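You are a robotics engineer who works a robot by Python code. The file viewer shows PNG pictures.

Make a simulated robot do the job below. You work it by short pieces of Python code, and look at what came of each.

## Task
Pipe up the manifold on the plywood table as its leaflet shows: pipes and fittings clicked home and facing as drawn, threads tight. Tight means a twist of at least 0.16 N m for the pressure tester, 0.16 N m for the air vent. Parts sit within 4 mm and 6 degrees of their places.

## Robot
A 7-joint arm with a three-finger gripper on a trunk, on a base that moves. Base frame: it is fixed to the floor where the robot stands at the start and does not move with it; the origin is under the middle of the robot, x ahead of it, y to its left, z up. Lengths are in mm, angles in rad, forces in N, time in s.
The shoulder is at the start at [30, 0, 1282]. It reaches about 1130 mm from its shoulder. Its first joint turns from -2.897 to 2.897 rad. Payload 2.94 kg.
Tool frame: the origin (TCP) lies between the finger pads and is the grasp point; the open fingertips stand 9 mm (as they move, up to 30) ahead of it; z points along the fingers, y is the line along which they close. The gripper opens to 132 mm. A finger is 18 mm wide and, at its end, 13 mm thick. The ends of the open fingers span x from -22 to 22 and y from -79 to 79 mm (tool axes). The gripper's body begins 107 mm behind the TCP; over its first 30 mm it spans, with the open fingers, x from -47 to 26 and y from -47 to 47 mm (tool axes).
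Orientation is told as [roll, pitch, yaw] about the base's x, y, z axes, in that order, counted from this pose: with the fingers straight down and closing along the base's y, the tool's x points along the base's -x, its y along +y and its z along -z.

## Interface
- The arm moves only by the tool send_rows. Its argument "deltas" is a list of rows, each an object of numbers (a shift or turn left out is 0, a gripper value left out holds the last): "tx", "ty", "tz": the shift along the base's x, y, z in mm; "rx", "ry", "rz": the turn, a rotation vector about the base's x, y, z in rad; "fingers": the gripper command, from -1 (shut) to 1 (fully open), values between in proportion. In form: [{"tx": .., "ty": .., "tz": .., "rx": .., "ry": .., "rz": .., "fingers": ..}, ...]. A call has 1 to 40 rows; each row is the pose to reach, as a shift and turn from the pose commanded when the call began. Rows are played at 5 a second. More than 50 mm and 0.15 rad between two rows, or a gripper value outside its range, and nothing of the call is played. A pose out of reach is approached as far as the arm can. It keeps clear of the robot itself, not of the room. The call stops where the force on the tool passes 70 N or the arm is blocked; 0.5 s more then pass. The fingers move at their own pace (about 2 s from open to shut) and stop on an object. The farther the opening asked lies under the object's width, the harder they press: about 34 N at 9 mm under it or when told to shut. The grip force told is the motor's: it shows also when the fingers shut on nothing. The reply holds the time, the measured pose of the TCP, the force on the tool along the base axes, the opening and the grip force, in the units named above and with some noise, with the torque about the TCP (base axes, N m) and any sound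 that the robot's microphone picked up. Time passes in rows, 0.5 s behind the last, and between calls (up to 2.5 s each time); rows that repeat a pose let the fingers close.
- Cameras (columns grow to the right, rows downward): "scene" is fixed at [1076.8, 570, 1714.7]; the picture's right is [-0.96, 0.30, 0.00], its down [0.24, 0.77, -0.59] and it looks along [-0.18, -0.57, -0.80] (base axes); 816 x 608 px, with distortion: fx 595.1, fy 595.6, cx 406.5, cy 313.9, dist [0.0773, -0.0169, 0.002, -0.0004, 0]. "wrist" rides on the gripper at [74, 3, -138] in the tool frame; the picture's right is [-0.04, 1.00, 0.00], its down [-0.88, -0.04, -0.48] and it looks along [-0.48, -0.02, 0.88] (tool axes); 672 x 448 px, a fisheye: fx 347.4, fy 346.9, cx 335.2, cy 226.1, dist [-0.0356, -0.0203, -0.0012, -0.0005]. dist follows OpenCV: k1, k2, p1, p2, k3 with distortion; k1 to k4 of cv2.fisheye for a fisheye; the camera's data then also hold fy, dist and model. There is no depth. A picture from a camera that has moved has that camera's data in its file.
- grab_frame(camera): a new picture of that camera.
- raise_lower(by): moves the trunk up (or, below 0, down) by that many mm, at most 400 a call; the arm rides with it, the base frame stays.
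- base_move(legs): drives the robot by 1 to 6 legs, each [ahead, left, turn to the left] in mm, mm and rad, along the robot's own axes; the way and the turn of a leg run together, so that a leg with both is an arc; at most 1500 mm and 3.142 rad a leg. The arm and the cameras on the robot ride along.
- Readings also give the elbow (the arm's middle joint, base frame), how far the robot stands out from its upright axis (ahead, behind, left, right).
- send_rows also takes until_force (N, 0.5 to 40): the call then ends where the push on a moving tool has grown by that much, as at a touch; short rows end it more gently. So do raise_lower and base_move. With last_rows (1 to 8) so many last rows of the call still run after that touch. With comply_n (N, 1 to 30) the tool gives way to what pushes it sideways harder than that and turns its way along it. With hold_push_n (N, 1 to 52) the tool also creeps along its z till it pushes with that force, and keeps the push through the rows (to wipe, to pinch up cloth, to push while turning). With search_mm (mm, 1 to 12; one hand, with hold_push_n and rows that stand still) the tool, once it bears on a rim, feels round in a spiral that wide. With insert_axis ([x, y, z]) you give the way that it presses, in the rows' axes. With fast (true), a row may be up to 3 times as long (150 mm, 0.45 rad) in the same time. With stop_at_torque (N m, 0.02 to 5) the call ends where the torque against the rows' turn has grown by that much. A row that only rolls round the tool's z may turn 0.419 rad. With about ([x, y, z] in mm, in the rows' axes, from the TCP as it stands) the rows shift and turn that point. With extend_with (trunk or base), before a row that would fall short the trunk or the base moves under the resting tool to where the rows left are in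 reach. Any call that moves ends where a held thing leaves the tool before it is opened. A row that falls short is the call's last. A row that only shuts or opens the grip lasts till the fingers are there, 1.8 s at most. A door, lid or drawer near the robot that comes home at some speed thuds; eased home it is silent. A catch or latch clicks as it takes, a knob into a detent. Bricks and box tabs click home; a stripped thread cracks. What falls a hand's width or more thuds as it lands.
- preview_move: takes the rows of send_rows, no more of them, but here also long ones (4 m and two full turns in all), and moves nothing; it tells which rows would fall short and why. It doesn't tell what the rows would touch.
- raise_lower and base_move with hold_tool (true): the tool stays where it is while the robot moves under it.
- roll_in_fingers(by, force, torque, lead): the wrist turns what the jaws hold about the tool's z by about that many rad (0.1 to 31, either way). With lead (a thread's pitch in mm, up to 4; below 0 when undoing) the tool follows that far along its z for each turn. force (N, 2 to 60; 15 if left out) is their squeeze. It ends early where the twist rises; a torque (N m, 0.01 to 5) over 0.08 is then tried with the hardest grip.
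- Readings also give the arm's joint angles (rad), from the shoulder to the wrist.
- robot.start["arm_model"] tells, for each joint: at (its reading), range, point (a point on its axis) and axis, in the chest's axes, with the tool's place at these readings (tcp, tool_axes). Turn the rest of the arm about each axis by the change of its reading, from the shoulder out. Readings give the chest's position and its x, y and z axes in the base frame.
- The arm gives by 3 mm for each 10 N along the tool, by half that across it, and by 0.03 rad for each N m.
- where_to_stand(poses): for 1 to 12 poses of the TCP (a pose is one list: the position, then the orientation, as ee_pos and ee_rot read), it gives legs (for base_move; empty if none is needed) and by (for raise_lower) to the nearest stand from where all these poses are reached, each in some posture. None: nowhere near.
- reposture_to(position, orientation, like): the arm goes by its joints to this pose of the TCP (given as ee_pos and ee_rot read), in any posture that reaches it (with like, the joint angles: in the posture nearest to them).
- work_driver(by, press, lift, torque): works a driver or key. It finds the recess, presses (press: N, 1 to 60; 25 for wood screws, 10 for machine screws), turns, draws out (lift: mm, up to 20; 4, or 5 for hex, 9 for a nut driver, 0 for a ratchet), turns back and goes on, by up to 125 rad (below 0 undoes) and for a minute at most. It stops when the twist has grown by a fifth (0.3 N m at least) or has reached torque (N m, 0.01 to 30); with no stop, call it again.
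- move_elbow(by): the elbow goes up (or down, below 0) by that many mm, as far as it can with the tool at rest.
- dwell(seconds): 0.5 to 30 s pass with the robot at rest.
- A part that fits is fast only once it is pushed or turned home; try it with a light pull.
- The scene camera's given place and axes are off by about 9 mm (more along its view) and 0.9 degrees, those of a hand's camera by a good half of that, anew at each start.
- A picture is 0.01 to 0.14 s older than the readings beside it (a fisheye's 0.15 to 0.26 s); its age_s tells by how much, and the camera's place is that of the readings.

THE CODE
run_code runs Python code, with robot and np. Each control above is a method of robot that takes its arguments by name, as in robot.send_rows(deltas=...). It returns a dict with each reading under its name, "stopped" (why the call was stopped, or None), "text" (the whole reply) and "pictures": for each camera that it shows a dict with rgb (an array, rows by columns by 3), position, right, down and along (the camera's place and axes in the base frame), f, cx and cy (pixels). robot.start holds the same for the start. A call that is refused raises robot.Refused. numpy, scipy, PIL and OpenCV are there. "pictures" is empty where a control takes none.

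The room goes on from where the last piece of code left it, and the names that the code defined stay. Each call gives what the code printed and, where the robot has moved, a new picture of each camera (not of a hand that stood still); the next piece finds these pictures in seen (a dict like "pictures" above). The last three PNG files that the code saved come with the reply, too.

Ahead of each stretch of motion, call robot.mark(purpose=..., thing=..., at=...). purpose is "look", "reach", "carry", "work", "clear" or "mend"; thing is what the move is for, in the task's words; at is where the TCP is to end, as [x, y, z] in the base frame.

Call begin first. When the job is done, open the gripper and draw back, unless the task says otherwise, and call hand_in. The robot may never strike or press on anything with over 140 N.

Request:
begin()

```text
The code runs in /workdir/runs/start0.
time: 0.0
ee_pos: [423.9, -324.4, 1069.0]
ee_rot: [0.001, 0.001, 0.0]
force: [-0.4, 0.1, 0.3]
torque: [0.0, 0.0, 0.03]
width: 131.8
finger_force: 0.0
joint angles: [0.693, 0.23, 0.459, 1.812, 0.002, 0.637, -0.693]
elbow: [205.4, -144.9, 1646.8]
trunk travel left (down, up): [-346.0, 194.0]
robot x, y, heading: [3.2, 4.0, -0.001]
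stands out: [491.0, 270.0, 270.0, 413.0]
chest position: [3.5, -1.4, 1281.6]
chest axes: [[1.0, 0.0, -0.0035], [0.0, 1.0, 0.0015], [0.0035, -0.0015, 1.0]]
at 0 s; pictures: scene, wrist
```

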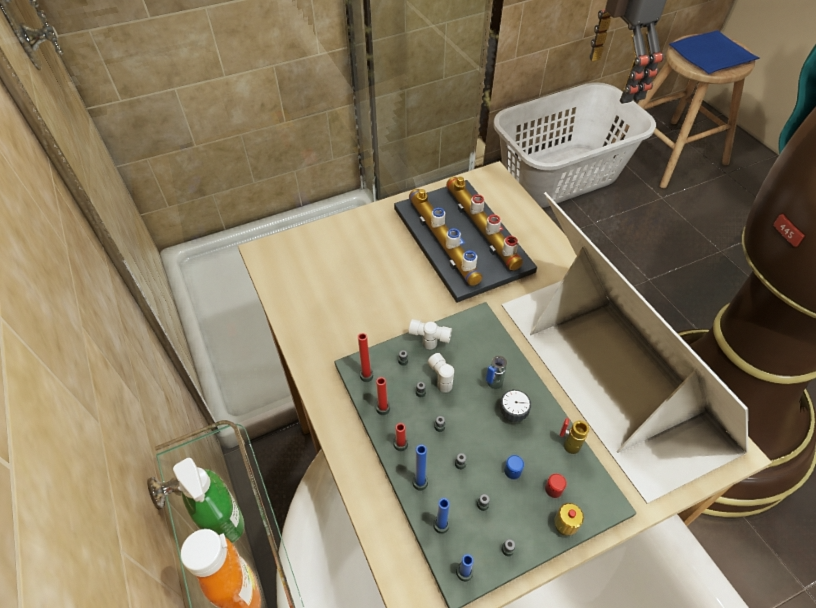

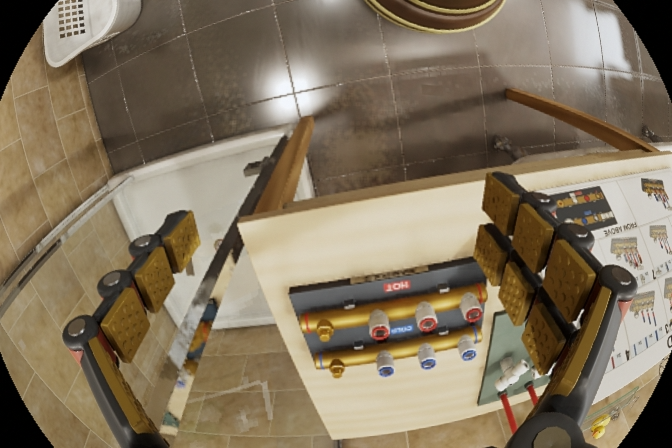

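```python
import cv2, os, json
from PIL import Image
print(robot.start.keys())
for k,v in robot.start.items():
    if k not in ('pictures','text'): print(k, v)
for c,p in robot.start['pictures'].items():
    print(c, {k:v for k,v in p.items() if k!='rgb'})
def save(a,name,s=1,box=None):
    im=Image.fromarray(a)
    if box: im=im.crop(box)
    if s!=1: im=im.resize((int(im.width*s),int(im.height*s)),Image.LANCZOS)
    im.save(name)
S0=robot.start['pictures']['scene']; W0=robot.start['pictures']['wrist']
save(S0['rgb'],'s_a.png',4,(310,290,660,608))
save(S0['rgb'],'s_b.png',6,(380,160,560,310))
save(W0['rgb'],'w_a.png',3,(260,130,672,448))
```

```text
dict_keys(['stopped', 'text', 'time', 'ee_pos', 'ee_rot', 'force', 'torque', 'width', 'finger_force', 'joint angles', 'elbow', 'trunk travel left (down, up)', 'robot x, y, heading', 'stands out', 'chest position', 'chest axes', 'pictures', 'arm_model'])
stopped None
time 0.0
ee_pos [423.9, -324.4, 1069.0]
ee_rot [0.001, 0.001, 0.0]
force [-0.4, 0.1, 0.3]
torque [0.0, 0.0, 0.03]
width 131.8
finger_force 0.0
joint angles [0.693, 0.23, 0.459, 1.812, 0.002, 0.637, -0.693]
elbow [205.4, -144.9, 1646.8]
trunk travel left (down, up) [-346.0, 194.0]
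robot x, y, heading [3.2, 4.0, -0.001]
stands out [491.0, 270.0, 270.0, 413.0]
chest position [3.5, -1.4, 1281.6]
chest axes [[1.0, 0.0, -0.0035], [0.0, 1.0, 0.0015], [0.0035, -0.0015, 1.0]]
arm_model {'at': [0.6922, 0.23108, 0.45955, 1.81113, 0.00175, 0.63757, -0.69359], 'range': [[-2.86234, 2.86234], [-1.46608, 2.05949], [-0.45379, 1.65806], [0.03491, 2.56563], [-2.86234, 2.86234], [-2.00713, 2.00713], [-3.00197, 3.00197]], 'point': [[26.1, 1.7, -176.8], [25.5, 2.0, 1.2], [64.2, -30.4, 219.0], [198.0, -141.5, 365.5], [284.7, -213.2, 284.8], [414.5, -320.6, 60.2], [414.9, -320.7, -9.8]], 'axis': [[0.0035, -0.0015, -1.0], [0.6382, 0.7699, 0.0011], [0.6382, 0.7699, 0.0011], [0.6382, 0.7699, 0.0011], [0.4625, -0.3823, -0.8], [0.6393, 0.769, 0.0021], [0.0059, -0.0022, -1.0]], 'slides': [False, False, False, False, False, False, False], 'tcp': [416.1, -321.1, -207.8], 'tool_axes': [[-1.0, 0.0, -0.0059], [0.0, 1.0, -0.0022], [0.0059, -0.0022, -1.0]]}
scene {'position': array([1076.8,  570. , 1714.7]), 'right': array([-0.9552,  0.296 ,  0.    ]), 'down': array([ 0.2382,  0.7687, -0.5936]), 'along': array([-0.1757, -0.567 , -0.8048]), 'f': 595.1, 'cx': 406.5, 'cy': 313.9, 'fy': 595.6, 'dist': array([ 0.0773, -0.0169,  0.002 , -0.0004,  0.    ]), 'model': 'radial', 'age_s': 0.064}
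wrist {'position': array([ 351. , -321.6, 1205.2]), 'right': array([ 4.360e-02,  9.991e-01, -6.000e-04]), 'down': array([ 0.8801, -0.0381,  0.4733]), 'along': array([ 0.4729, -0.0212, -0.8809]), 'f': 347.4, 'cx': 335.2, 'cy': 226.1, 'fy': 346.9, 'dist': array([-0.0356, -0.0203, -0.0012, -0.0005]), 'model': 'fisheye', 'age_s': 0.239}
at 0 s; pictures: s_a.png, s_b.png, w_a.png
```

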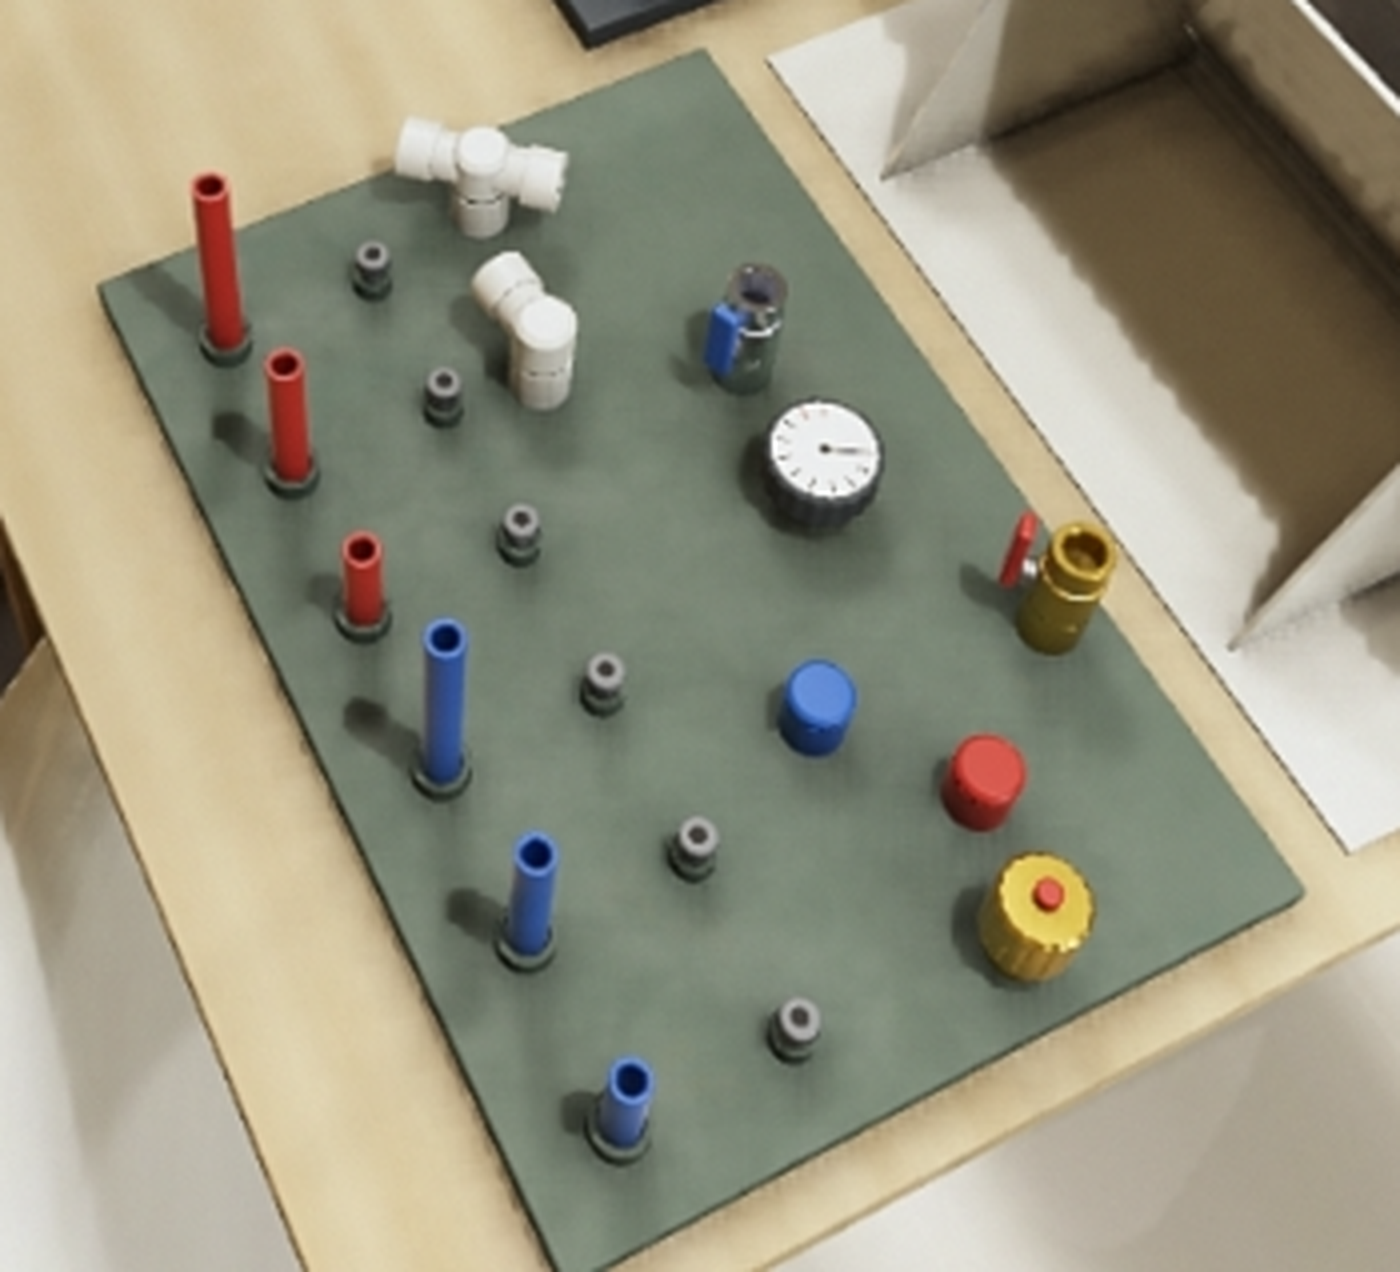

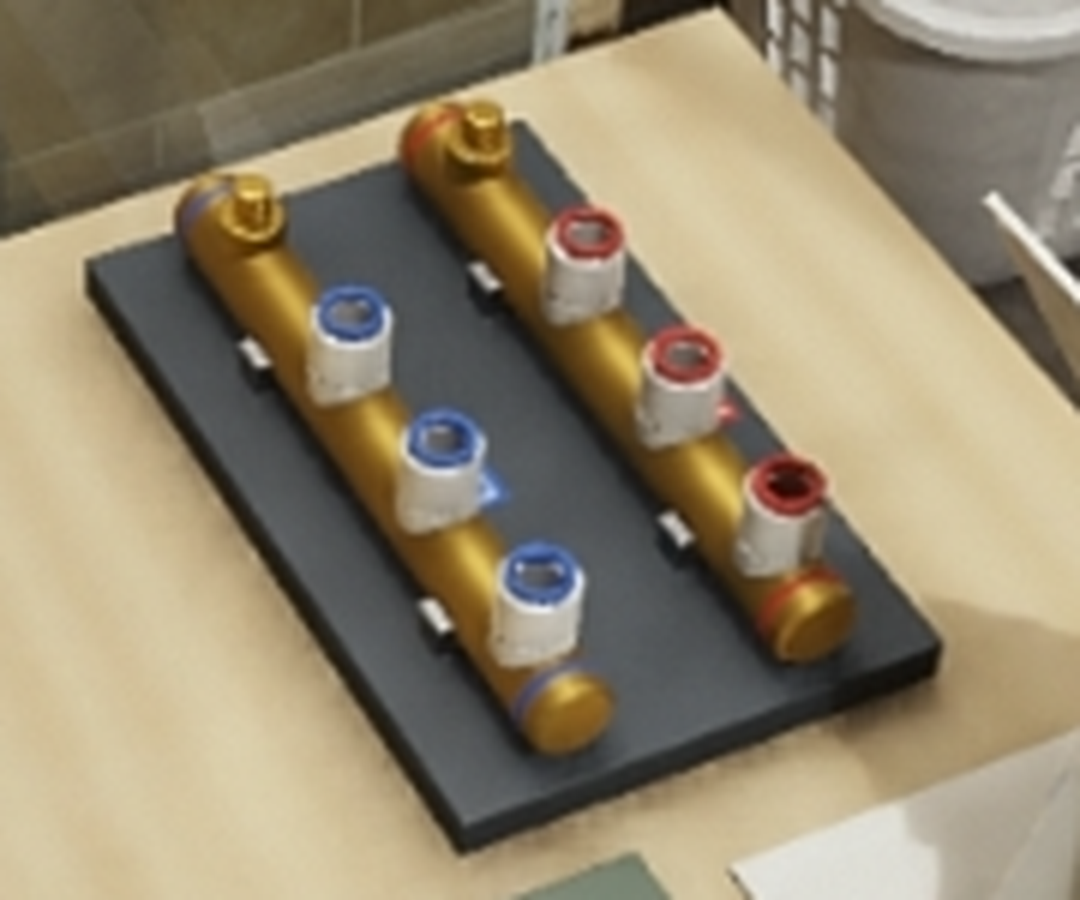

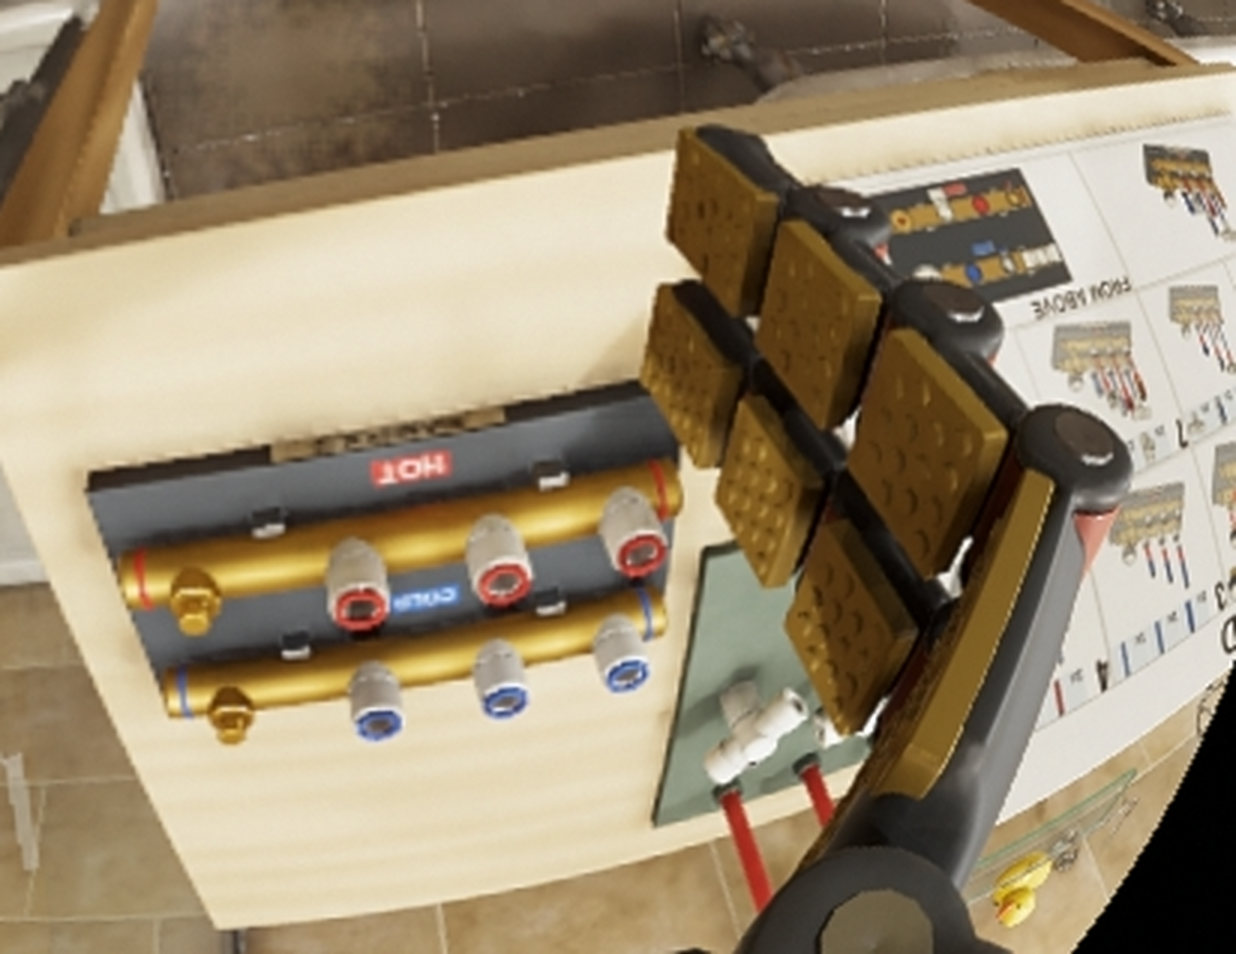

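```python
from scipy.spatial.transform import Rotation as Rot
from scipy.optimize import least_squares
def Rc(p): return np.array([p['right'],p['down'],p['along']],float).T  # cam->base
def ortho(R):
    u,_,vt=np.linalg.svd(R); return u@vt
def ray(p,uv):
    K=np.array([[p['f'],0,p['cx']],[0,p['fy'],p['cy']],[0,0,1.]])
    pt=np.array(uv,float).reshape(-1,1,2)
    if p['model']=='fisheye':
        x=(pt[:,0,0]-p['cx'])/p['f']; y=(pt[:,0,1]-p['cy'])/p['fy']
        td=np.hypot(x,y); th=td.copy(); k=p['dist']
        for i in range(20):
            f=th*(1+k[0]*th**2+k[1]*th**4+k[2]*th**6+k[3]*th**8)-td
            df=1+3*k[0]*th**2+5*k[1]*th**4+7*k[2]*th**6+9*k[3]*th**8
            th-=f/df
        s=np.sin(th)/np.maximum(td,1e-9)
        d=np.stack([x*s,y*s,np.cos(th)],1)
    else:
        n=cv2.undistortPoints(pt,K,np.array(p['dist'])).reshape(-1,2)
        d=np.c_[n,np.ones(len(n))]; d/=np.linalg.norm(d,axis=1)[:,None]
    d=d@ortho(Rc(p)).T
    return d[0] if np.ndim(uv)==1 else d
def proj(p,X):
    X=np.array(X,float); one=X.ndim==1; X=X.reshape(-1,3)
    c=(X-p['position'])@ortho(Rc(p)); k=p['dist']
    if p['model']=='fisheye':
        r=np.hypot(c[:,0],c[:,1]); th=np.arctan2(r,c[:,2])
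        td=th*(1+k[0]*th**2+k[1]*th**4+k[2]*th**6+k[3]*th**8)
        x=c[:,0]/np.maximum(r,1e-9)*td; y=c[:,1]/np.maximum(r,1e-9)*td
    else:
        a=c[:,0]/c[:,2]; b=c[:,1]/c[:,2]; r2=a*a+b*b
        g=1+k[0]*r2+k[1]*r2**2+k[4]*r2**3
        x=a*g+2*k[2]*a*b+k[3]*(r2+2*a*a); y=b*g+k[2]*(r2+2*b*b)+2*k[3]*a*b
    o=np.stack([x*p['f']+p['cx'],y*p['fy']+p['cy']],1)
    return o[0] if one else o
def onz(p,uv,z):
    d=ray(p,uv); t=(z-p['position'][2])/d[...,2]
    return p['position']+d*np.asarray(t)[...,None]
def tri(obs):
    A=np.zeros((3,3)); b=np.zeros(3)
    for p,uv in obs:
        d=ray(p,uv); M=np.eye(3)-np.outer(d,d); A+=M; b+=M@p['position']
    X=np.linalg.solve(A,b)
    return X,[np.round(proj(p,X)-uv,1) for p,uv in obs]
np.set_printoptions(precision=2,suppress=True)
sb=lambda x,y:(380+x/6-.5,160+y/6-.5)
wa=lambda x,y:(260+x/3-.5,130+y/3-.5)
sa=lambda x,y:(310+x/4-.5,290+y/4-.5)
prs={'h1':(sb(588,232),wa(361,609)),'h2':(sb(684,354),wa(503,582)),'h3':(sb(787,484),wa(641,553)),
'c1':(sb(352,312),wa(379,723)),'c2':(sb(444,437),wa(505,701)),'c3':(sb(541,573),wa(627,675)),
'hs':(sb(484,113),wa(195,621)),'cs':(sb(252,188),wa(231,733)),'tablecornerFar':((239,245),wa(216,927)),'tablecornerNear':((499,162),(240,221)),
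'matfar':(sa(100,287),wa(655,825)),'matnear':(sa(705,50),wa(703,548)),'plate':(sb(524,121),wa(90,490))}
for k,(a,b) in prs.items(): print(k,*tri([(S0,a),(W0,b)]))
```

```text
h1 [ 675.44 -268.22  881.15] [array([-4.6, -4.6]), array([ 7. , -7.3])]
h2 [ 666.96 -204.68  879.5 ] [array([-5.2, -4.2]), array([ 6.9, -7.2])]
h3 [ 658.71 -139.43  878.94] [array([-5.8, -3.6]), array([ 6.6, -7. ])]
c1 [ 762.88 -256.12  880.05] [array([-4.1, -4.6]), array([ 5.6, -5.9])]
c2 [ 754.23 -192.4   879.83] [array([-4.7, -4.4]), array([ 5.7, -6. ])]
c3 [ 746.24 -127.5   879.29] [array([-5.3, -4.1]), array([ 5.8, -6.1])]
hs [ 684.33 -341.6   875.95] [array([-3.9, -4.9]), array([ 6.8, -6.9])]
cs [ 772.77 -330.07  874.35] [array([-3.5, -4.7]), array([ 5.4, -5.6])]
tablecornerFar [1159.76 -359.81  800.67] [array([-2.7, -4.2]), array([ 2.6, -2.8])]
tablecornerNear [ 543.97 -446.82  801.89] [array([-3.9, -4.4]), array([ 7.3, -7.2])]
matfar [1038.01  -14.81  810.54] [array([-4.1, -3.7]), array([ 2.9, -3.1])]
matnear [732.05 -61.58 807.42] [array([-5.4, -3.2]), array([ 4.9, -5.1])]
plate [ 647.81 -388.87  824.38] [array([-4. , -4.8]), array([ 7., -7.])]
at 0 s; pictures: none, as the robot has not moved
```

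```python
for n,uv in {'base far R':(502,304),'base far L':(646,503),'near L':(748,449),'tblNL':(770,463),'tblNR':(499,162),'tblFR':(239,245),'matNL':(635,513)}.items(): print(n,onz(S0,uv,802))
for z in (900,950,1000,1050): print(z,onz(S0,(546,194),z),onz(S0,(746,409),z))
for n,uv in {'redL':(226,343),'redM':(292,476),'redS':(362,618),'blueL':(441,775),'blueM':(526,945),'blueS':(620,1135),'tee':(482,225),'elbow':(543,395),'vblue':(745,380),'gauge':(820,500),'vred':(1050,635),'capb':(813,735),'capr':(980,808),'vent':(1030,950),'ins1':(372,285),'ins6':(793,1045)}.items(): print(n,onz(S0,sa(*uv),808))
save(S0['rgb'],'s_c.png',4,(480,170,800,520))
save(np.ascontiguousarray(W0['rgb'][::-1,::-1]),'w_b.png',5,(0,60,150,300))
```

```text
base far R [694.81 -41.27 802.  ]
base far L [635.07 375.29 802.  ]
near L [435.36 343.62 802.  ]
tblNL [417.86 372.78 802.  ]
tblNR [ 541.22 -429.51  802.  ]
tblFR [1156.01 -344.89  802.  ]
matNL [658.77 383.92 802.  ]
900 [ 547.07 -204.4   900.  ] [467.38 313.19 900.  ]
950 [ 579.58 -156.87  950.  ] [504.78 328.95 950.  ]
1000 [ 612.09 -109.35 1000.  ] [ 542.18  344.71 1000.  ]
1050 [ 644.6   -61.82 1050.  ] [ 579.59  360.47 1050.  ]
redL [986.41  37.92 808.  ]
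redM [976.35 108.79 808.  ]
redS [966.54 178.58 808.  ]
blueL [955.9  249.61 808.  ]
blueM [945.49 319.75 808.  ]
blueS [935.18 390.73 808.  ]
tee [859.29  12.61 808.  ]
elbow [862.05 103.58 808.  ]
vblue [775.84 122.33 808.  ]
gauge [767.85 184.58 808.  ]
vred [703.74 266.2  808.  ]
capb [811.34 277.07 808.  ]
capr [761.72 321.96 808.  ]
vent [767.66 375.14 808.  ]
ins1 [916.46  28.41 808.  ]
ins6 [864.67 380.8  808.  ]
at 0 s; pictures: s_c.png, w_b.png
```

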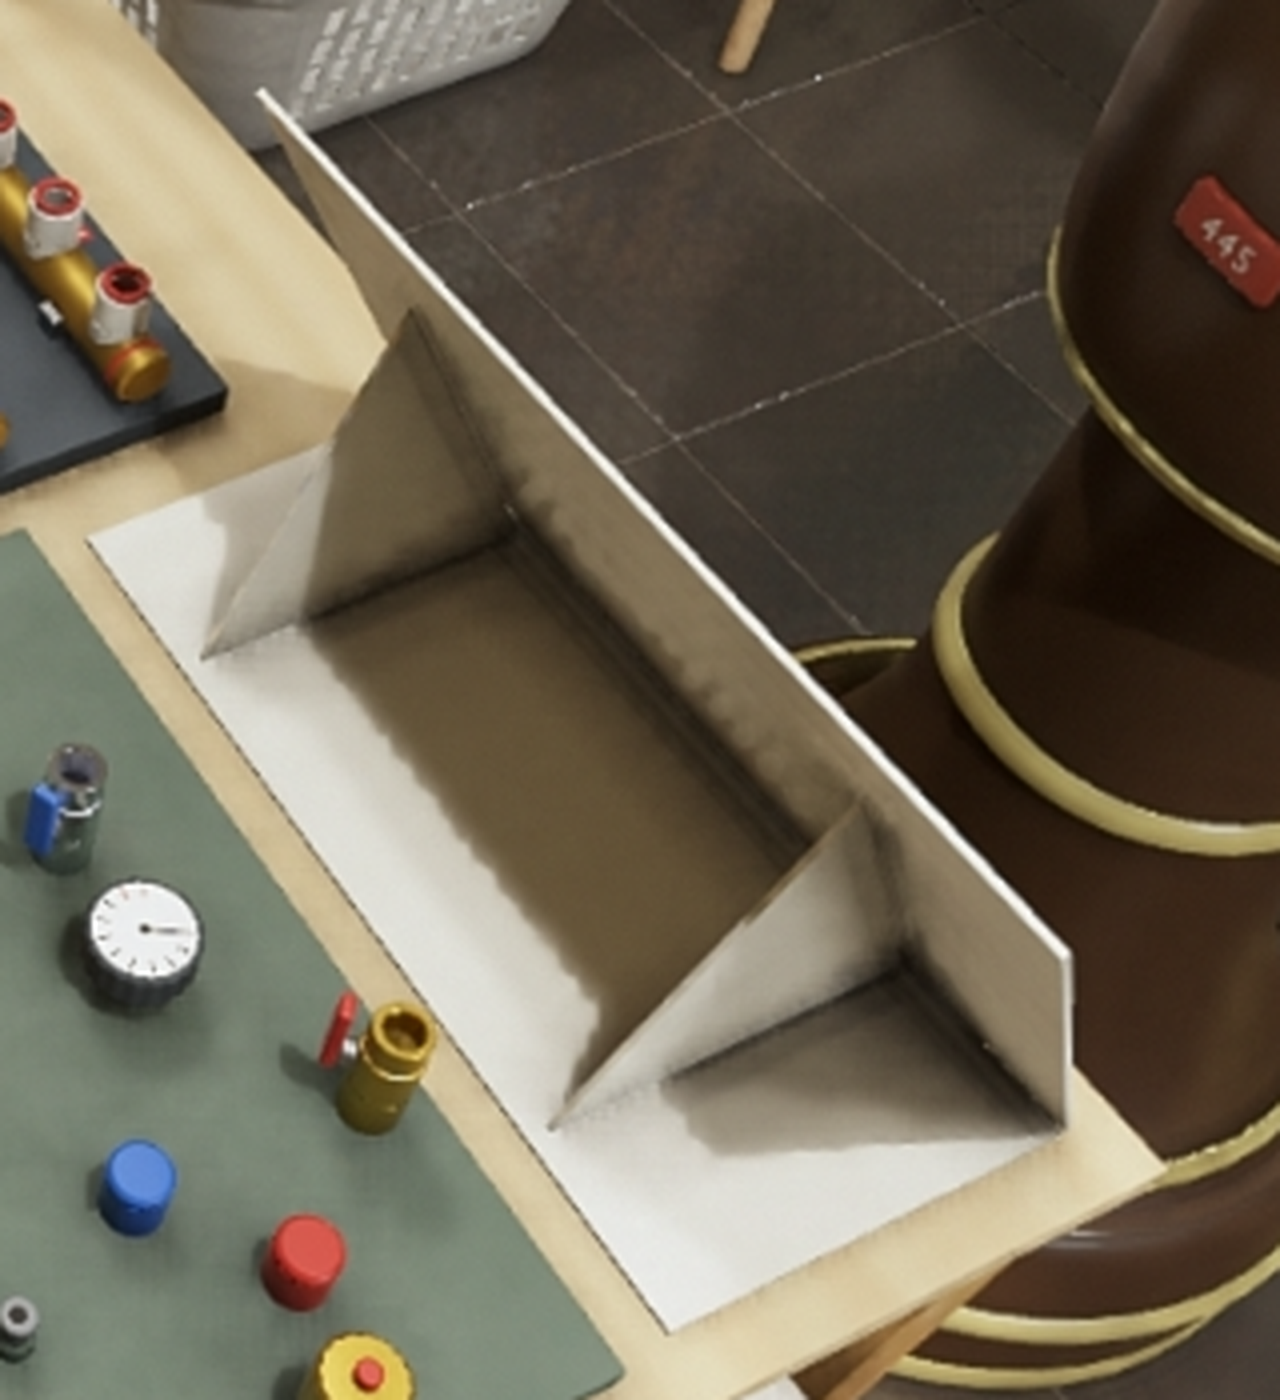

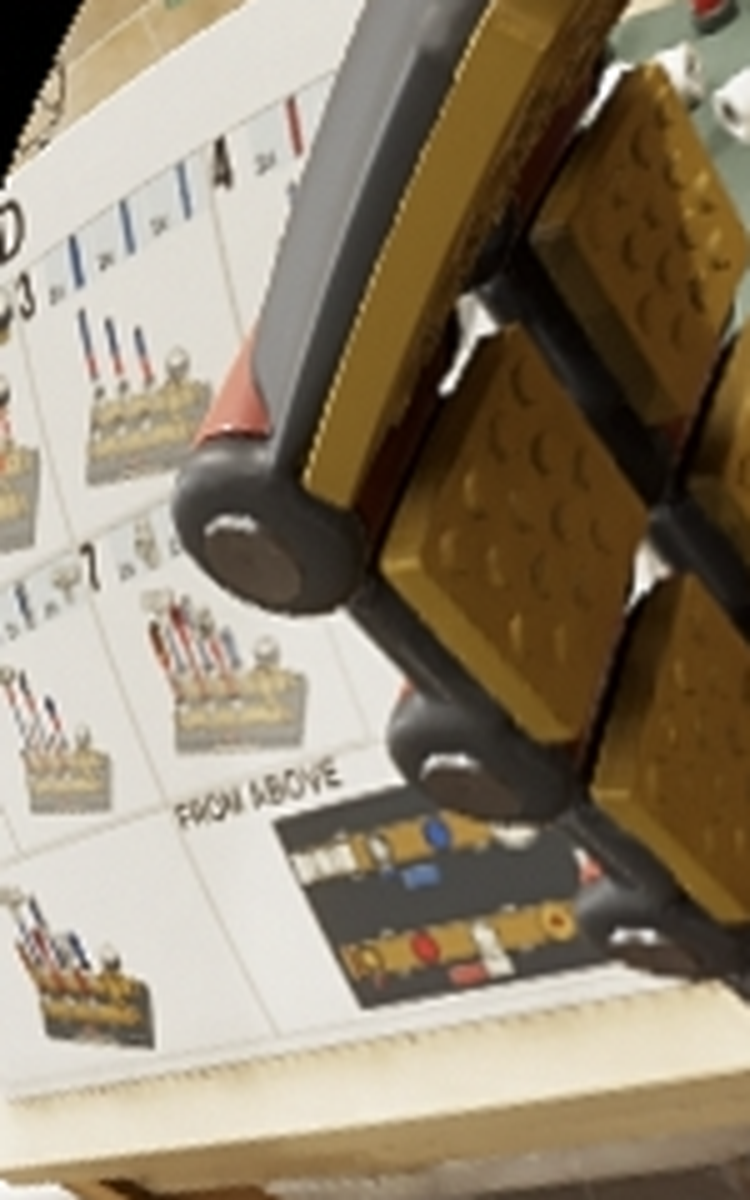

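```python
from scipy.spatial.transform import Slerp
R0=np.diag([-1.,1,-1])
def Rof(rpy): return Rot.from_euler('xyz',rpy).as_matrix()@R0
def rpyof(R): return Rot.from_matrix(R@R0.T).as_euler('xyz')
def Rz(a): return Rot.from_rotvec([0,0,a]).as_matrix()
last=dict(robot.start); LOG=[]
def upd(r,show=True):
    global last
    last=r; LOG.append({k:v for k,v in r.items() if k!='pictures'})
    if show:
        print('t',r.get('time'),'pos',r.get('ee_pos'),'rot',r.get('ee_rot'),'F',r.get('force'),'T',r.get('torque'),'w',r.get('width'),'ff',r.get('finger_force'),'stopped:',r.get('stopped'))
        known={'stopped','text','time','ee_pos','ee_rot','force','torque','width','finger_force','joint angles','elbow','trunk travel left (down, up)','robot x, y, heading','stands out','chest position','chest axes','pictures'}
        ex={k:v for k,v in r.items() if k not in known}
        if ex: print('   extra',ex)
    return r
def cur(): return np.array(last['ee_pos'],float),Rof(last['ee_rot'])
def mkrows(wps,p0=None,Rs=None,step=42,astep=0.13,blend=40,fing=None,ease=True):
    # wps: list of (pos,R); smooth path with rounded corners. fing: (value, fraction of path at which it is ordered)
    if p0 is None: p0,Rs=cur()
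    P=[np.array(p0,float)]; RR=[Rs]
    for p,R in wps: P.append(np.array(p,float)); RR.append(RR[-1] if R is None else R)
    # dense samples; rotation as rotvec from the start, unwrapped along the way
    DP=[P[0]]; DR=[RR[0]]; seg=[0]
    for i in range(len(P)-1):
        rv=Rot.from_matrix(RR[i+1]@RR[i].T).as_rotvec()
        L=max(np.linalg.norm(P[i+1]-P[i])/step,np.linalg.norm(rv)/astep); n=max(2,int(np.ceil(L*20)))
        for k in range(1,n+1):
            DP.append(P[i]+(P[i+1]-P[i])*k/n); DR.append(Rot.from_rotvec(rv*k/n).as_matrix()@RR[i])
    DP=np.array(DP); N=len(DP); h=int(blend/step*20)
    if h>0 and len(P)>2:
        Q=DP.copy()
        for i in range(N):
            w=min(h,i,N-1-i); Q[i]=DP[i-w:i+w+1].mean(0)
        DP=Q
    L=(N-1)/20
    if ease:
        n=int(np.ceil(L+1.5)); 
        v=np.ones(n); v[0]=.5; v[-1]=.3
        if n>2: v[-2]=.7
        s=np.cumsum(v)/v.sum()
    else:
        n=int(np.ceil(L)); s=np.arange(1,n+1)/n
    rows=[]
    for t in s:
        x=t*(N-1); i=min(int(x),N-2); f=x-i
        p=DP[i]*(1-f)+DP[i+1]*f
        R=Rot.from_rotvec(Rot.from_matrix(DR[i+1]@DR[i].T).as_rotvec()*f).as_matrix()@DR[i]
        d=p-P[0]; rv=Rot.from_matrix(R@RR[0].T).as_rotvec()
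        row=dict(tx=d[0],ty=d[1],tz=d[2],rx=rv[0],ry=rv[1],rz=rv[2])
        row={k:round(float(x),4) for k,x in row.items()}
        if fing is not None and t>=fing[1]: row['fingers']=float(fing[0])
        rows.append(row)
    return rows
def go(wps,kw={},**k):
    rows=mkrows(wps,**k)
    return upd(robot.send_rows(deltas=rows,**kw))
def fw(w): return float(np.clip(w/66-1,-1,1))
TH=np.arctan2(0.148,0.989)
U=np.array([-np.sin(TH),np.cos(TH),0]); V=np.array([np.cos(TH),np.sin(TH),0]); Z=np.array([0,0,1.])
LC=np.array([542,144,930.]); LN=-V*np.sin(np.pi/3)+Z*.5; LUP=V*.5+Z*np.sin(np.pi/3)
CAM=np.array([74,3,-138.])
Rl=Rof([0,-0.55,TH])
def lookpose(u,up,d): return LC+U*u+LUP*up+LN*d-Rl@CAM
for u in (-95,95):
    p=lookpose(u,0,235); print(p,'tip clearance',(p+Rl@[-22,0,9]-LC)@LN)
pA=lookpose(-95,0,235)
print(robot.preview_move(deltas=mkrows([(pA,Rl),(lookpose(95,0,235),Rl)]))['text'])
print(robot.where_to_stand(poses=[[986,38,870,0,0,TH],[935,390,850,0,0,TH],[675,-340,950,0,0,TH],[770,-330,900,0,0,TH],[704,266,840,0,0,TH],[660,-140,1080,0,0,TH]])['text'])
```

```text
[488.96  36.97 968.53] tip clearance 60.0097953281533
[460.84 224.88 968.53] tip clearance 60.00979532815333
would fall short: row 12, 13, 14, 15, 16 (row 12: joint 3, 5 at its end (1 is at the shoulder); short by 40.0 mm and 0.017 rad; another posture of the arm reaches the last pose; with extend_with the robot looks for a place from which the rows are in reach)
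legs: [[300.0, 0.0, 0.0]]
by: 0.0
at 0 s; pictures: scene, wrist
```

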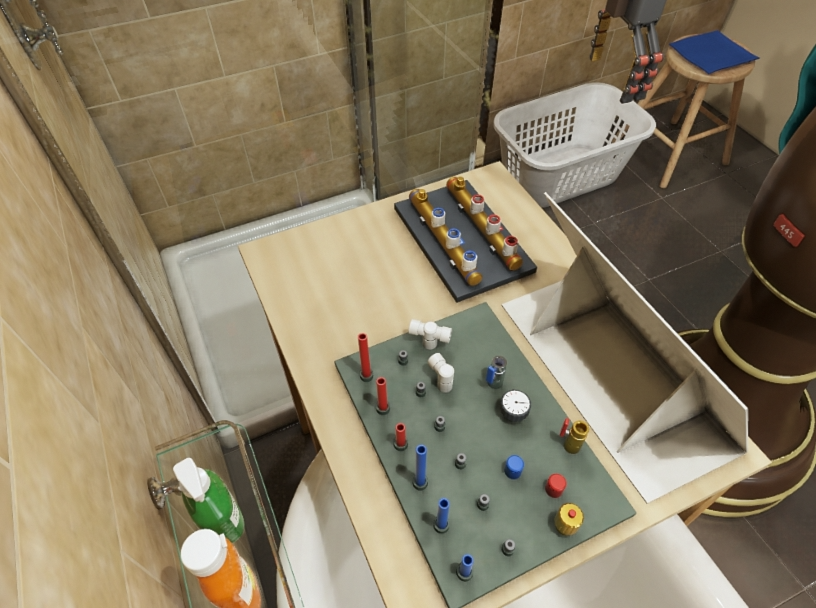

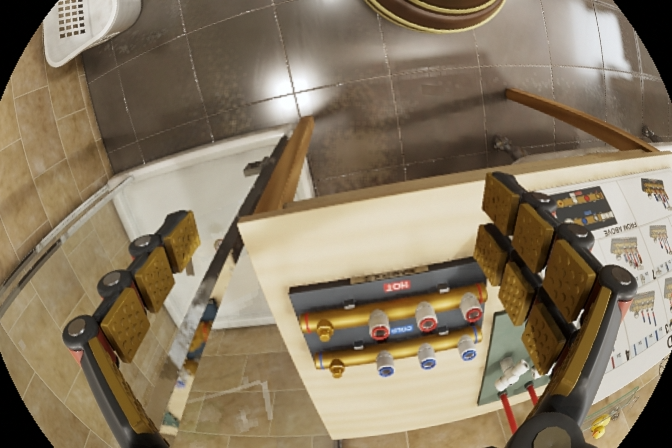

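```python
AM=robot.start['arm_model']
def fk(q,chest=None):
    T=np.eye(4); pts=[]
    for i in range(7):
        a=np.array(AM['axis'][i],float); a/=np.linalg.norm(a); p=np.array(AM['point'][i],float)
        pts.append(T[:3,:3]@p+T[:3,3])
        Ri=Rot.from_rotvec(a*(q[i]-AM['at'][i])).as_matrix(); Ti=np.eye(4); Ti[:3,:3]=Ri; Ti[:3,3]=p-Ri@p
        T=T@Ti
    tcp=T[:3,:3]@np.array(AM['tcp'])+T[:3,3]; R=T[:3,:3]@np.array(AM['tool_axes']).T
    if chest is None: chest=(np.array(last['chest position']),np.array(last['chest axes']).T)
    c,A=chest
    return c+A@tcp,A@R,[c+A@x for x in pts]
lo,hi=np.array(AM['range']).T
def ik(p,R,q0,chest=None):
    q0=np.array(q0,float)
    def f(q):
        a,b,_=fk(q,chest); return np.r_[a-p,300*Rot.from_matrix(b@R.T).as_rotvec(),0.5*(q-q0)]
    s=least_squares(f,np.clip(q0,lo+1e-3,hi-1e-3),bounds=(lo,hi)); return s.x,np.linalg.norm(s.fun[:6])
print(fk(last['joint angles']))
for pitch in (-0.3,-0.4,-0.55,-0.8):
  for up in (0,40):
    Rl=Rof([0,pitch,TH])
    cd=Rl@np.array([-.48,-.02,.88])
    P=[LC+U*u+LUP*up+LN*235-Rl@CAM for u in (-95,95)]
    print(pitch,up,P[0],ik(P[0],Rl,last['joint angles']),robot.preview_move(deltas=mkrows([(P[0],Rl),(P[1],Rl)]))['text'][:150])
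```

```text
(array([ 418.73, -322.54, 1072.42]), array([[-1.,  0.,  0.],
       [ 0.,  1., -0.],
       [-0., -0., -1.]]), [array([  28.98,    0.57, 1104.71]), array([  29.  ,    0.6 , 1282.71]), array([  68.26,  -32.01, 1500.38]), array([ 202.3 , -143.29, 1646.53]), array([ 288.71, -214.97, 1565.51]), array([ 417.77, -322.25, 1340.42]), array([ 418.  , -322.29, 1270.42])])
-0.3 0 [465.48  33.46 937.53] (array([-0.06,  0.28,  0.65,  2.08, -0.15, -0.17,  0.07]), np.float64(0.004487630863618392)) every row is in reach
-0.3 40 [485.26  36.42 972.17] (array([-0.06, -0.05,  1.  ,  1.83,  0.42,  0.06, -0.5 ]), np.float64(0.004015433799127237)) every row is in reach
-0.4 0 [475.78  35.   949.21] (array([-0.05,  0.2 ,  0.74,  2.07, -0.14, -0.27,  0.04]), np.float64(0.0028268660336322068)) every row is in reach
-0.4 40 [495.56  37.96 983.85] (array([-0.06,  0.21,  0.6 ,  2.12, -0.18, -0.19,  0.1 ]), np.float64(0.00465631611225165)) every row is in reach
-0.55 0 [488.96  36.97 968.53] (array([-0.05,  0.12,  0.82,  2.08, -0.12, -0.43,  0.03]), np.float64(0.0021553233846071333)) would fall short: row 12, 13, 14, 15, 16 (row 12: joint 3, 5 at its end (1 is at the shoulder); short by 40.0 mm and 0.017 rad; another posture of the
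-0.55 40 [ 508.74   39.93 1003.17] (array([-0.05,  0.1 ,  0.72,  2.11, -0.15, -0.34,  0.06]), np.float64(0.002565624888968199)) every row is in reach
-0.8 0 [ 504.12   39.24 1004.44] (array([-0.04,  0.02,  0.95,  2.1 , -0.12, -0.72,  0.01]), np.float64(0.002360782964791481)) would fall short: row 11, 12, 13, 14, 15, 16 (row 11: joint 3, 5 at its end (1 is at the shoulder); short by 37.0 mm and 0.017 rad; another posture of
-0.8 40 [ 523.9    42.2  1039.08] (array([-0.04, -0.01,  0.85,  2.12, -0.13, -0.62,  0.03]), np.float64(0.002232124111621859)) would fall short: row 11, 12, 13, 14, 15, 16 (row 11: joint 3, 5 at its end (1 is at the shoulder); short by 21.0 mm and 0.017 rad; another posture of
at 0 s; pictures: scene, wrist
```

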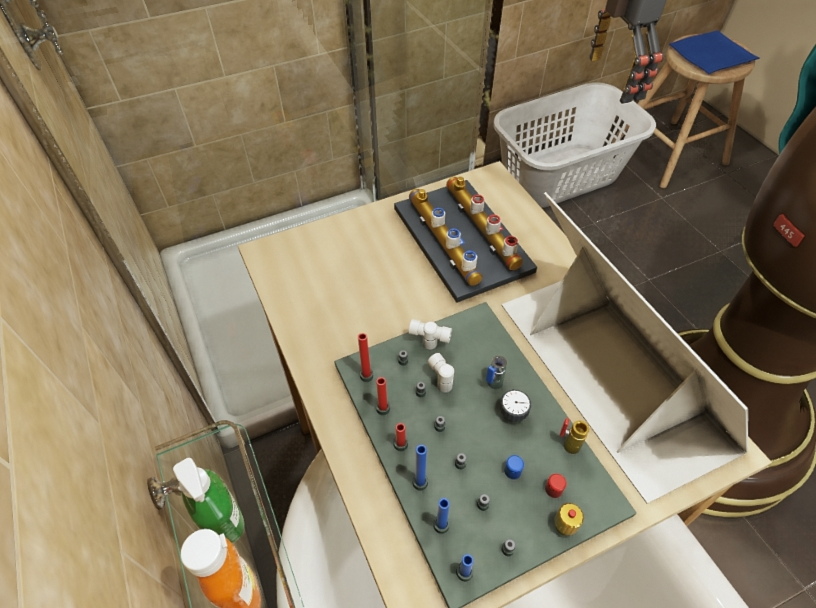

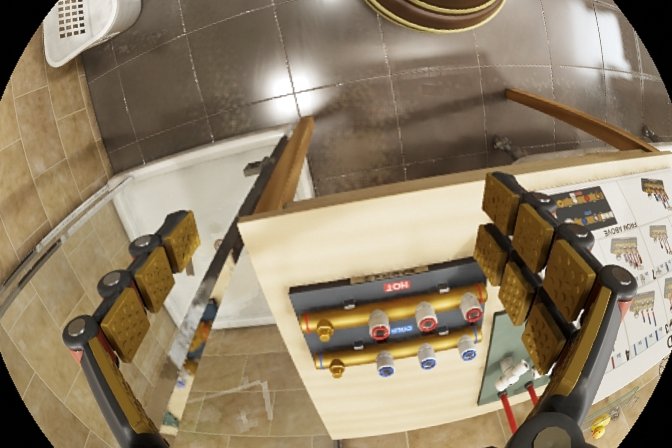

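```python
def Rplane(p,pitch,yaw):
    c=np.array(last['chest position'])+np.array(last['chest axes']).T@np.array([26,2,0])
    az=np.arctan2(p[1]-c[1],p[0]-c[0])
    return Rz(az)@Rot.from_rotvec([0,pitch,0]).as_matrix()@Rz(yaw-az)@R0
Rl=Rof([0,-0.5,TH])
camA=LC+U*-95+LUP*30+LN*225
pA=camA-Rl@CAM; RA=Rplane(pA,-0.5,TH); pA=camA-RA@CAM
p0,Rs=cur()
wps=[]
for t in (.25,.5,.75,1):
    p=p0+(pA-p0)*t; wps.append((p,Rplane(p,-0.5*t**1.5,TH*t)))
rows=mkrows(wps,blend=0)
pv=robot.preview_move(deltas=rows)['text']; print(pA,pv,len(rows))
if pv.startswith('every'):
    robot.mark(purpose='look',thing='leaflet',at=pA.tolist())
    r=upd(robot.send_rows(deltas=rows)); print(r['joint angles'])
    WA=robot.grab_frame(camera='wrist')['pictures']['wrist']
    save(np.ascontiguousarray(WA['rgb'][::-1,::-1]),'w_a.png',2.5)
```

```text
[508.72  36.08 982.87] every row is in reach 11
t 3.8 pos [506.8, 34.2, 982.6] rot [-0.043, -0.501, 0.156] F [0.9, -0.4, -0.4] T [0.02, -0.02, -0.02] w 131.8 ff 0.0 stopped: None
   extra {"joints allow a turn about the tool's z of": [5.934, -5.76]}
[-0.07, 0.019, 0.885, 1.993, -0.002, -0.26, -0.073]
at 4 s; pictures: scene, wrist, w_a.png
```

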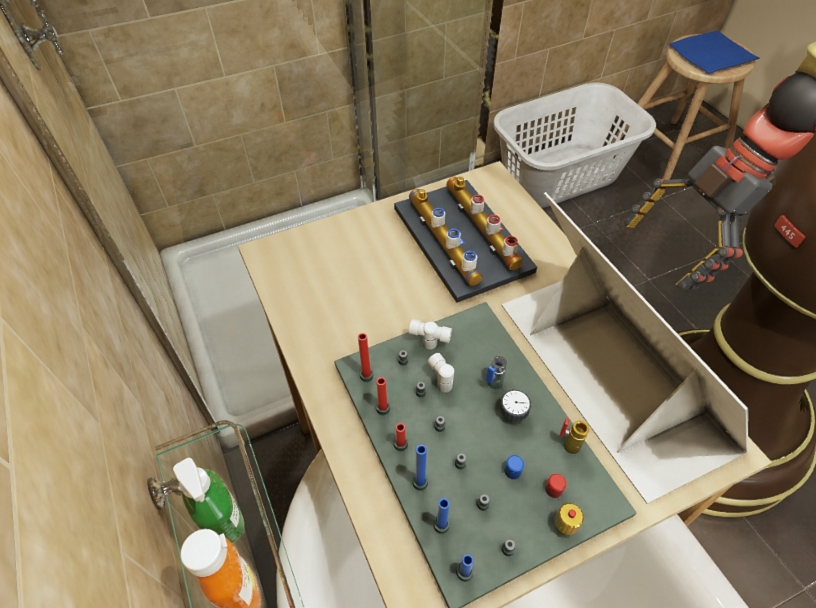

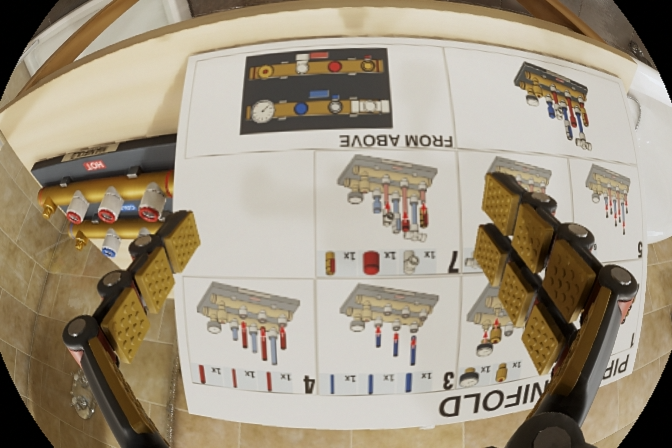

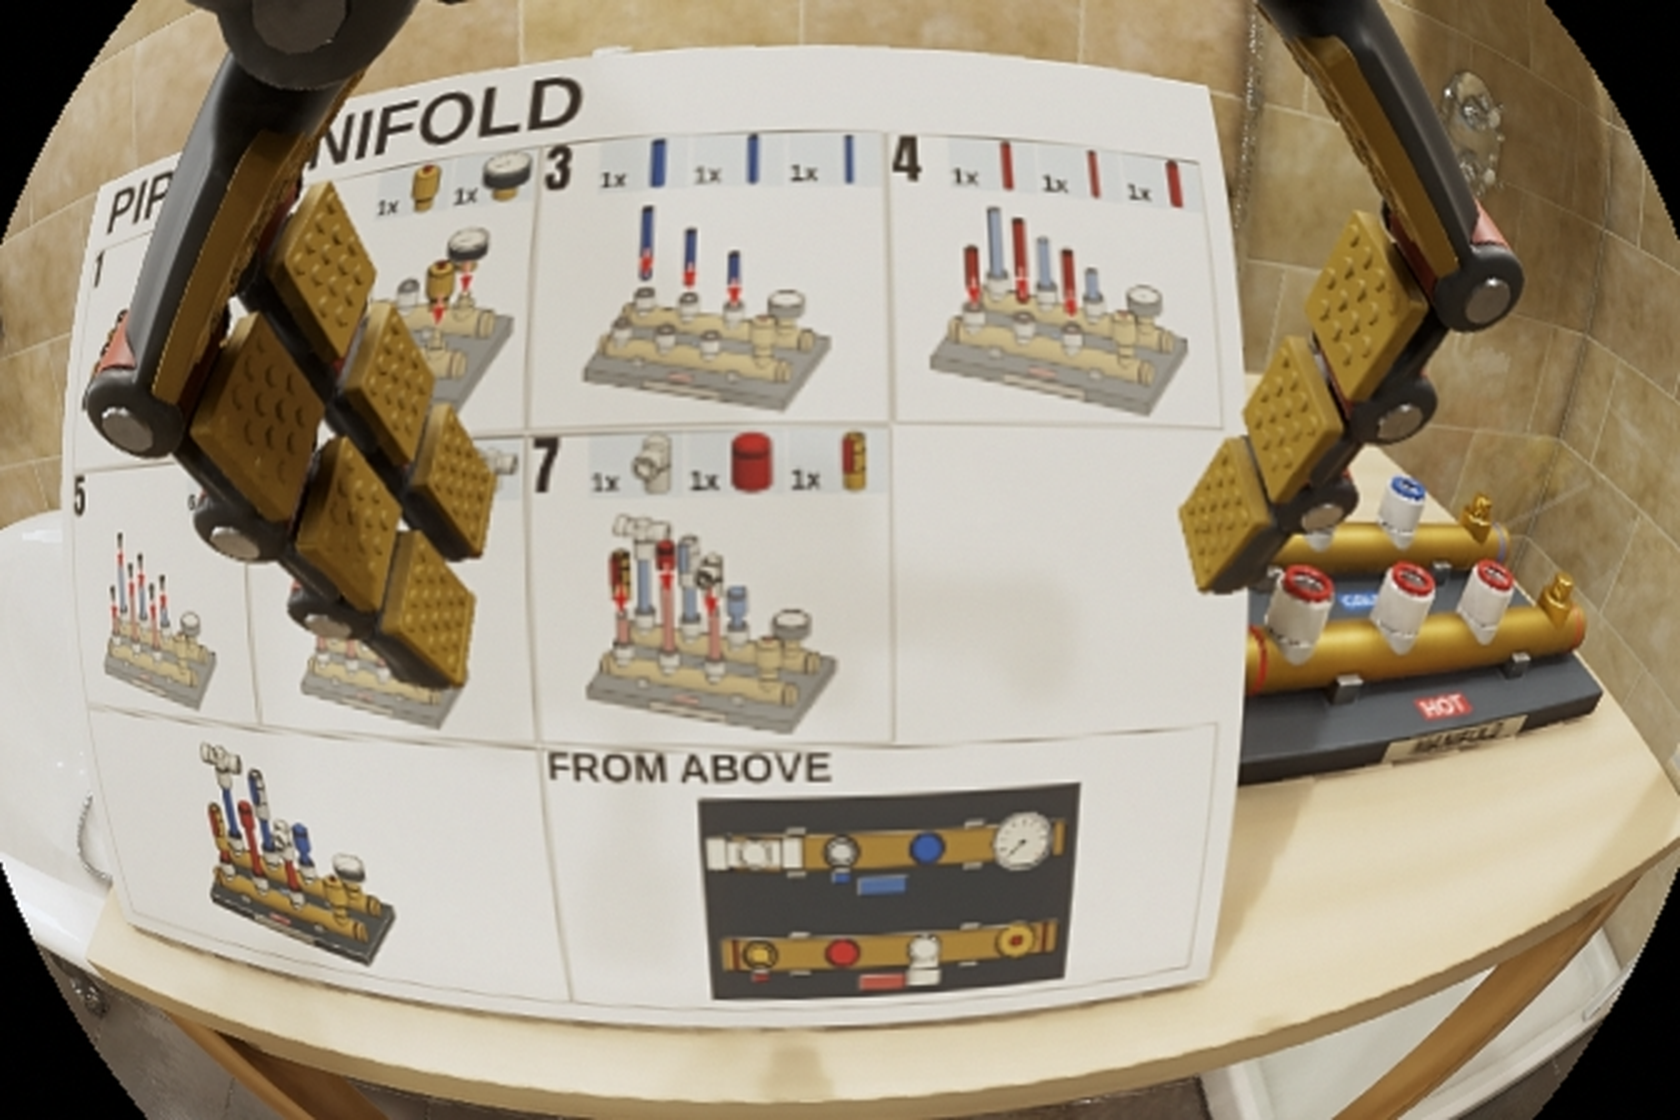

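```python
FR={}
def grab(name,cam='wrist',n=6):
    ps=[robot.grab_frame(camera=cam) for i in range(n)]
    pics=[p['pictures'][cam] for p in ps]
    p=dict(pics[-1]); p['rgb']=np.clip(np.mean([q['rgb'].astype(float) for q in pics],0)+.5,0,255).astype(np.uint8)
    for k in ('position','right','down','along'): p[k]=np.mean([q[k] for q in pics],0)
    if 'ee_pos' in ps[0]:
        p['ee_pos']=np.mean([q['ee_pos'] for q in ps],0); p['ee_rot']=np.mean([q['ee_rot'] for q in ps],0)
    p['sd']=np.std([q['position'] for q in pics],0)
    FR[name]=p; return p
def rect(p,O,ax,ay,w,h,s):
    xs,ys=np.meshgrid((np.arange(int(w*s))+.5)/s-w/2,(np.arange(int(h*s))+.5)/s-h/2)
    X=O+xs[...,None]*ax+ys[...,None]*ay
    uv=proj(p,X.reshape(-1,3)).reshape(xs.shape+(2,)).astype(np.float32)
    return cv2.remap(p['rgb'],uv[...,0],uv[...,1],cv2.INTER_LANCZOS4)
A=grab('A',n=8); print(robot.grab_frame(camera='wrist')['text']); print({k:v for k,v in A.items() if k!='rgb'})
save(rect(A,LC+U*-100+LUP*-105,-U,-LUP,200,110,7),'a.png')
save(rect(A,LC+U*-100+LUP*75,-U,-LUP,230,110,7),'b.png')
save(rect(A,LC+U*-50+LUP*-10,-U,-LUP,120,100,10),'c.png')
```

```text
taken
{'position': array([ 376.8,   22.4, 1067.7]), 'right': array([-0.1 ,  0.99, -0.02]), 'down': array([0.54, 0.07, 0.84]), 'along': array([ 0.84,  0.07, -0.54]), 'f': 347.4, 'cx': 335.2, 'cy': 226.1, 'fy': 346.9, 'dist': array([-0.04, -0.02, -0.  , -0.  ]), 'model': 'fisheye', 'age_s': 0.241, 'sd': array([0., 0., 0.])}
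at 4 s; pictures: a.png, b.png, c.png
```

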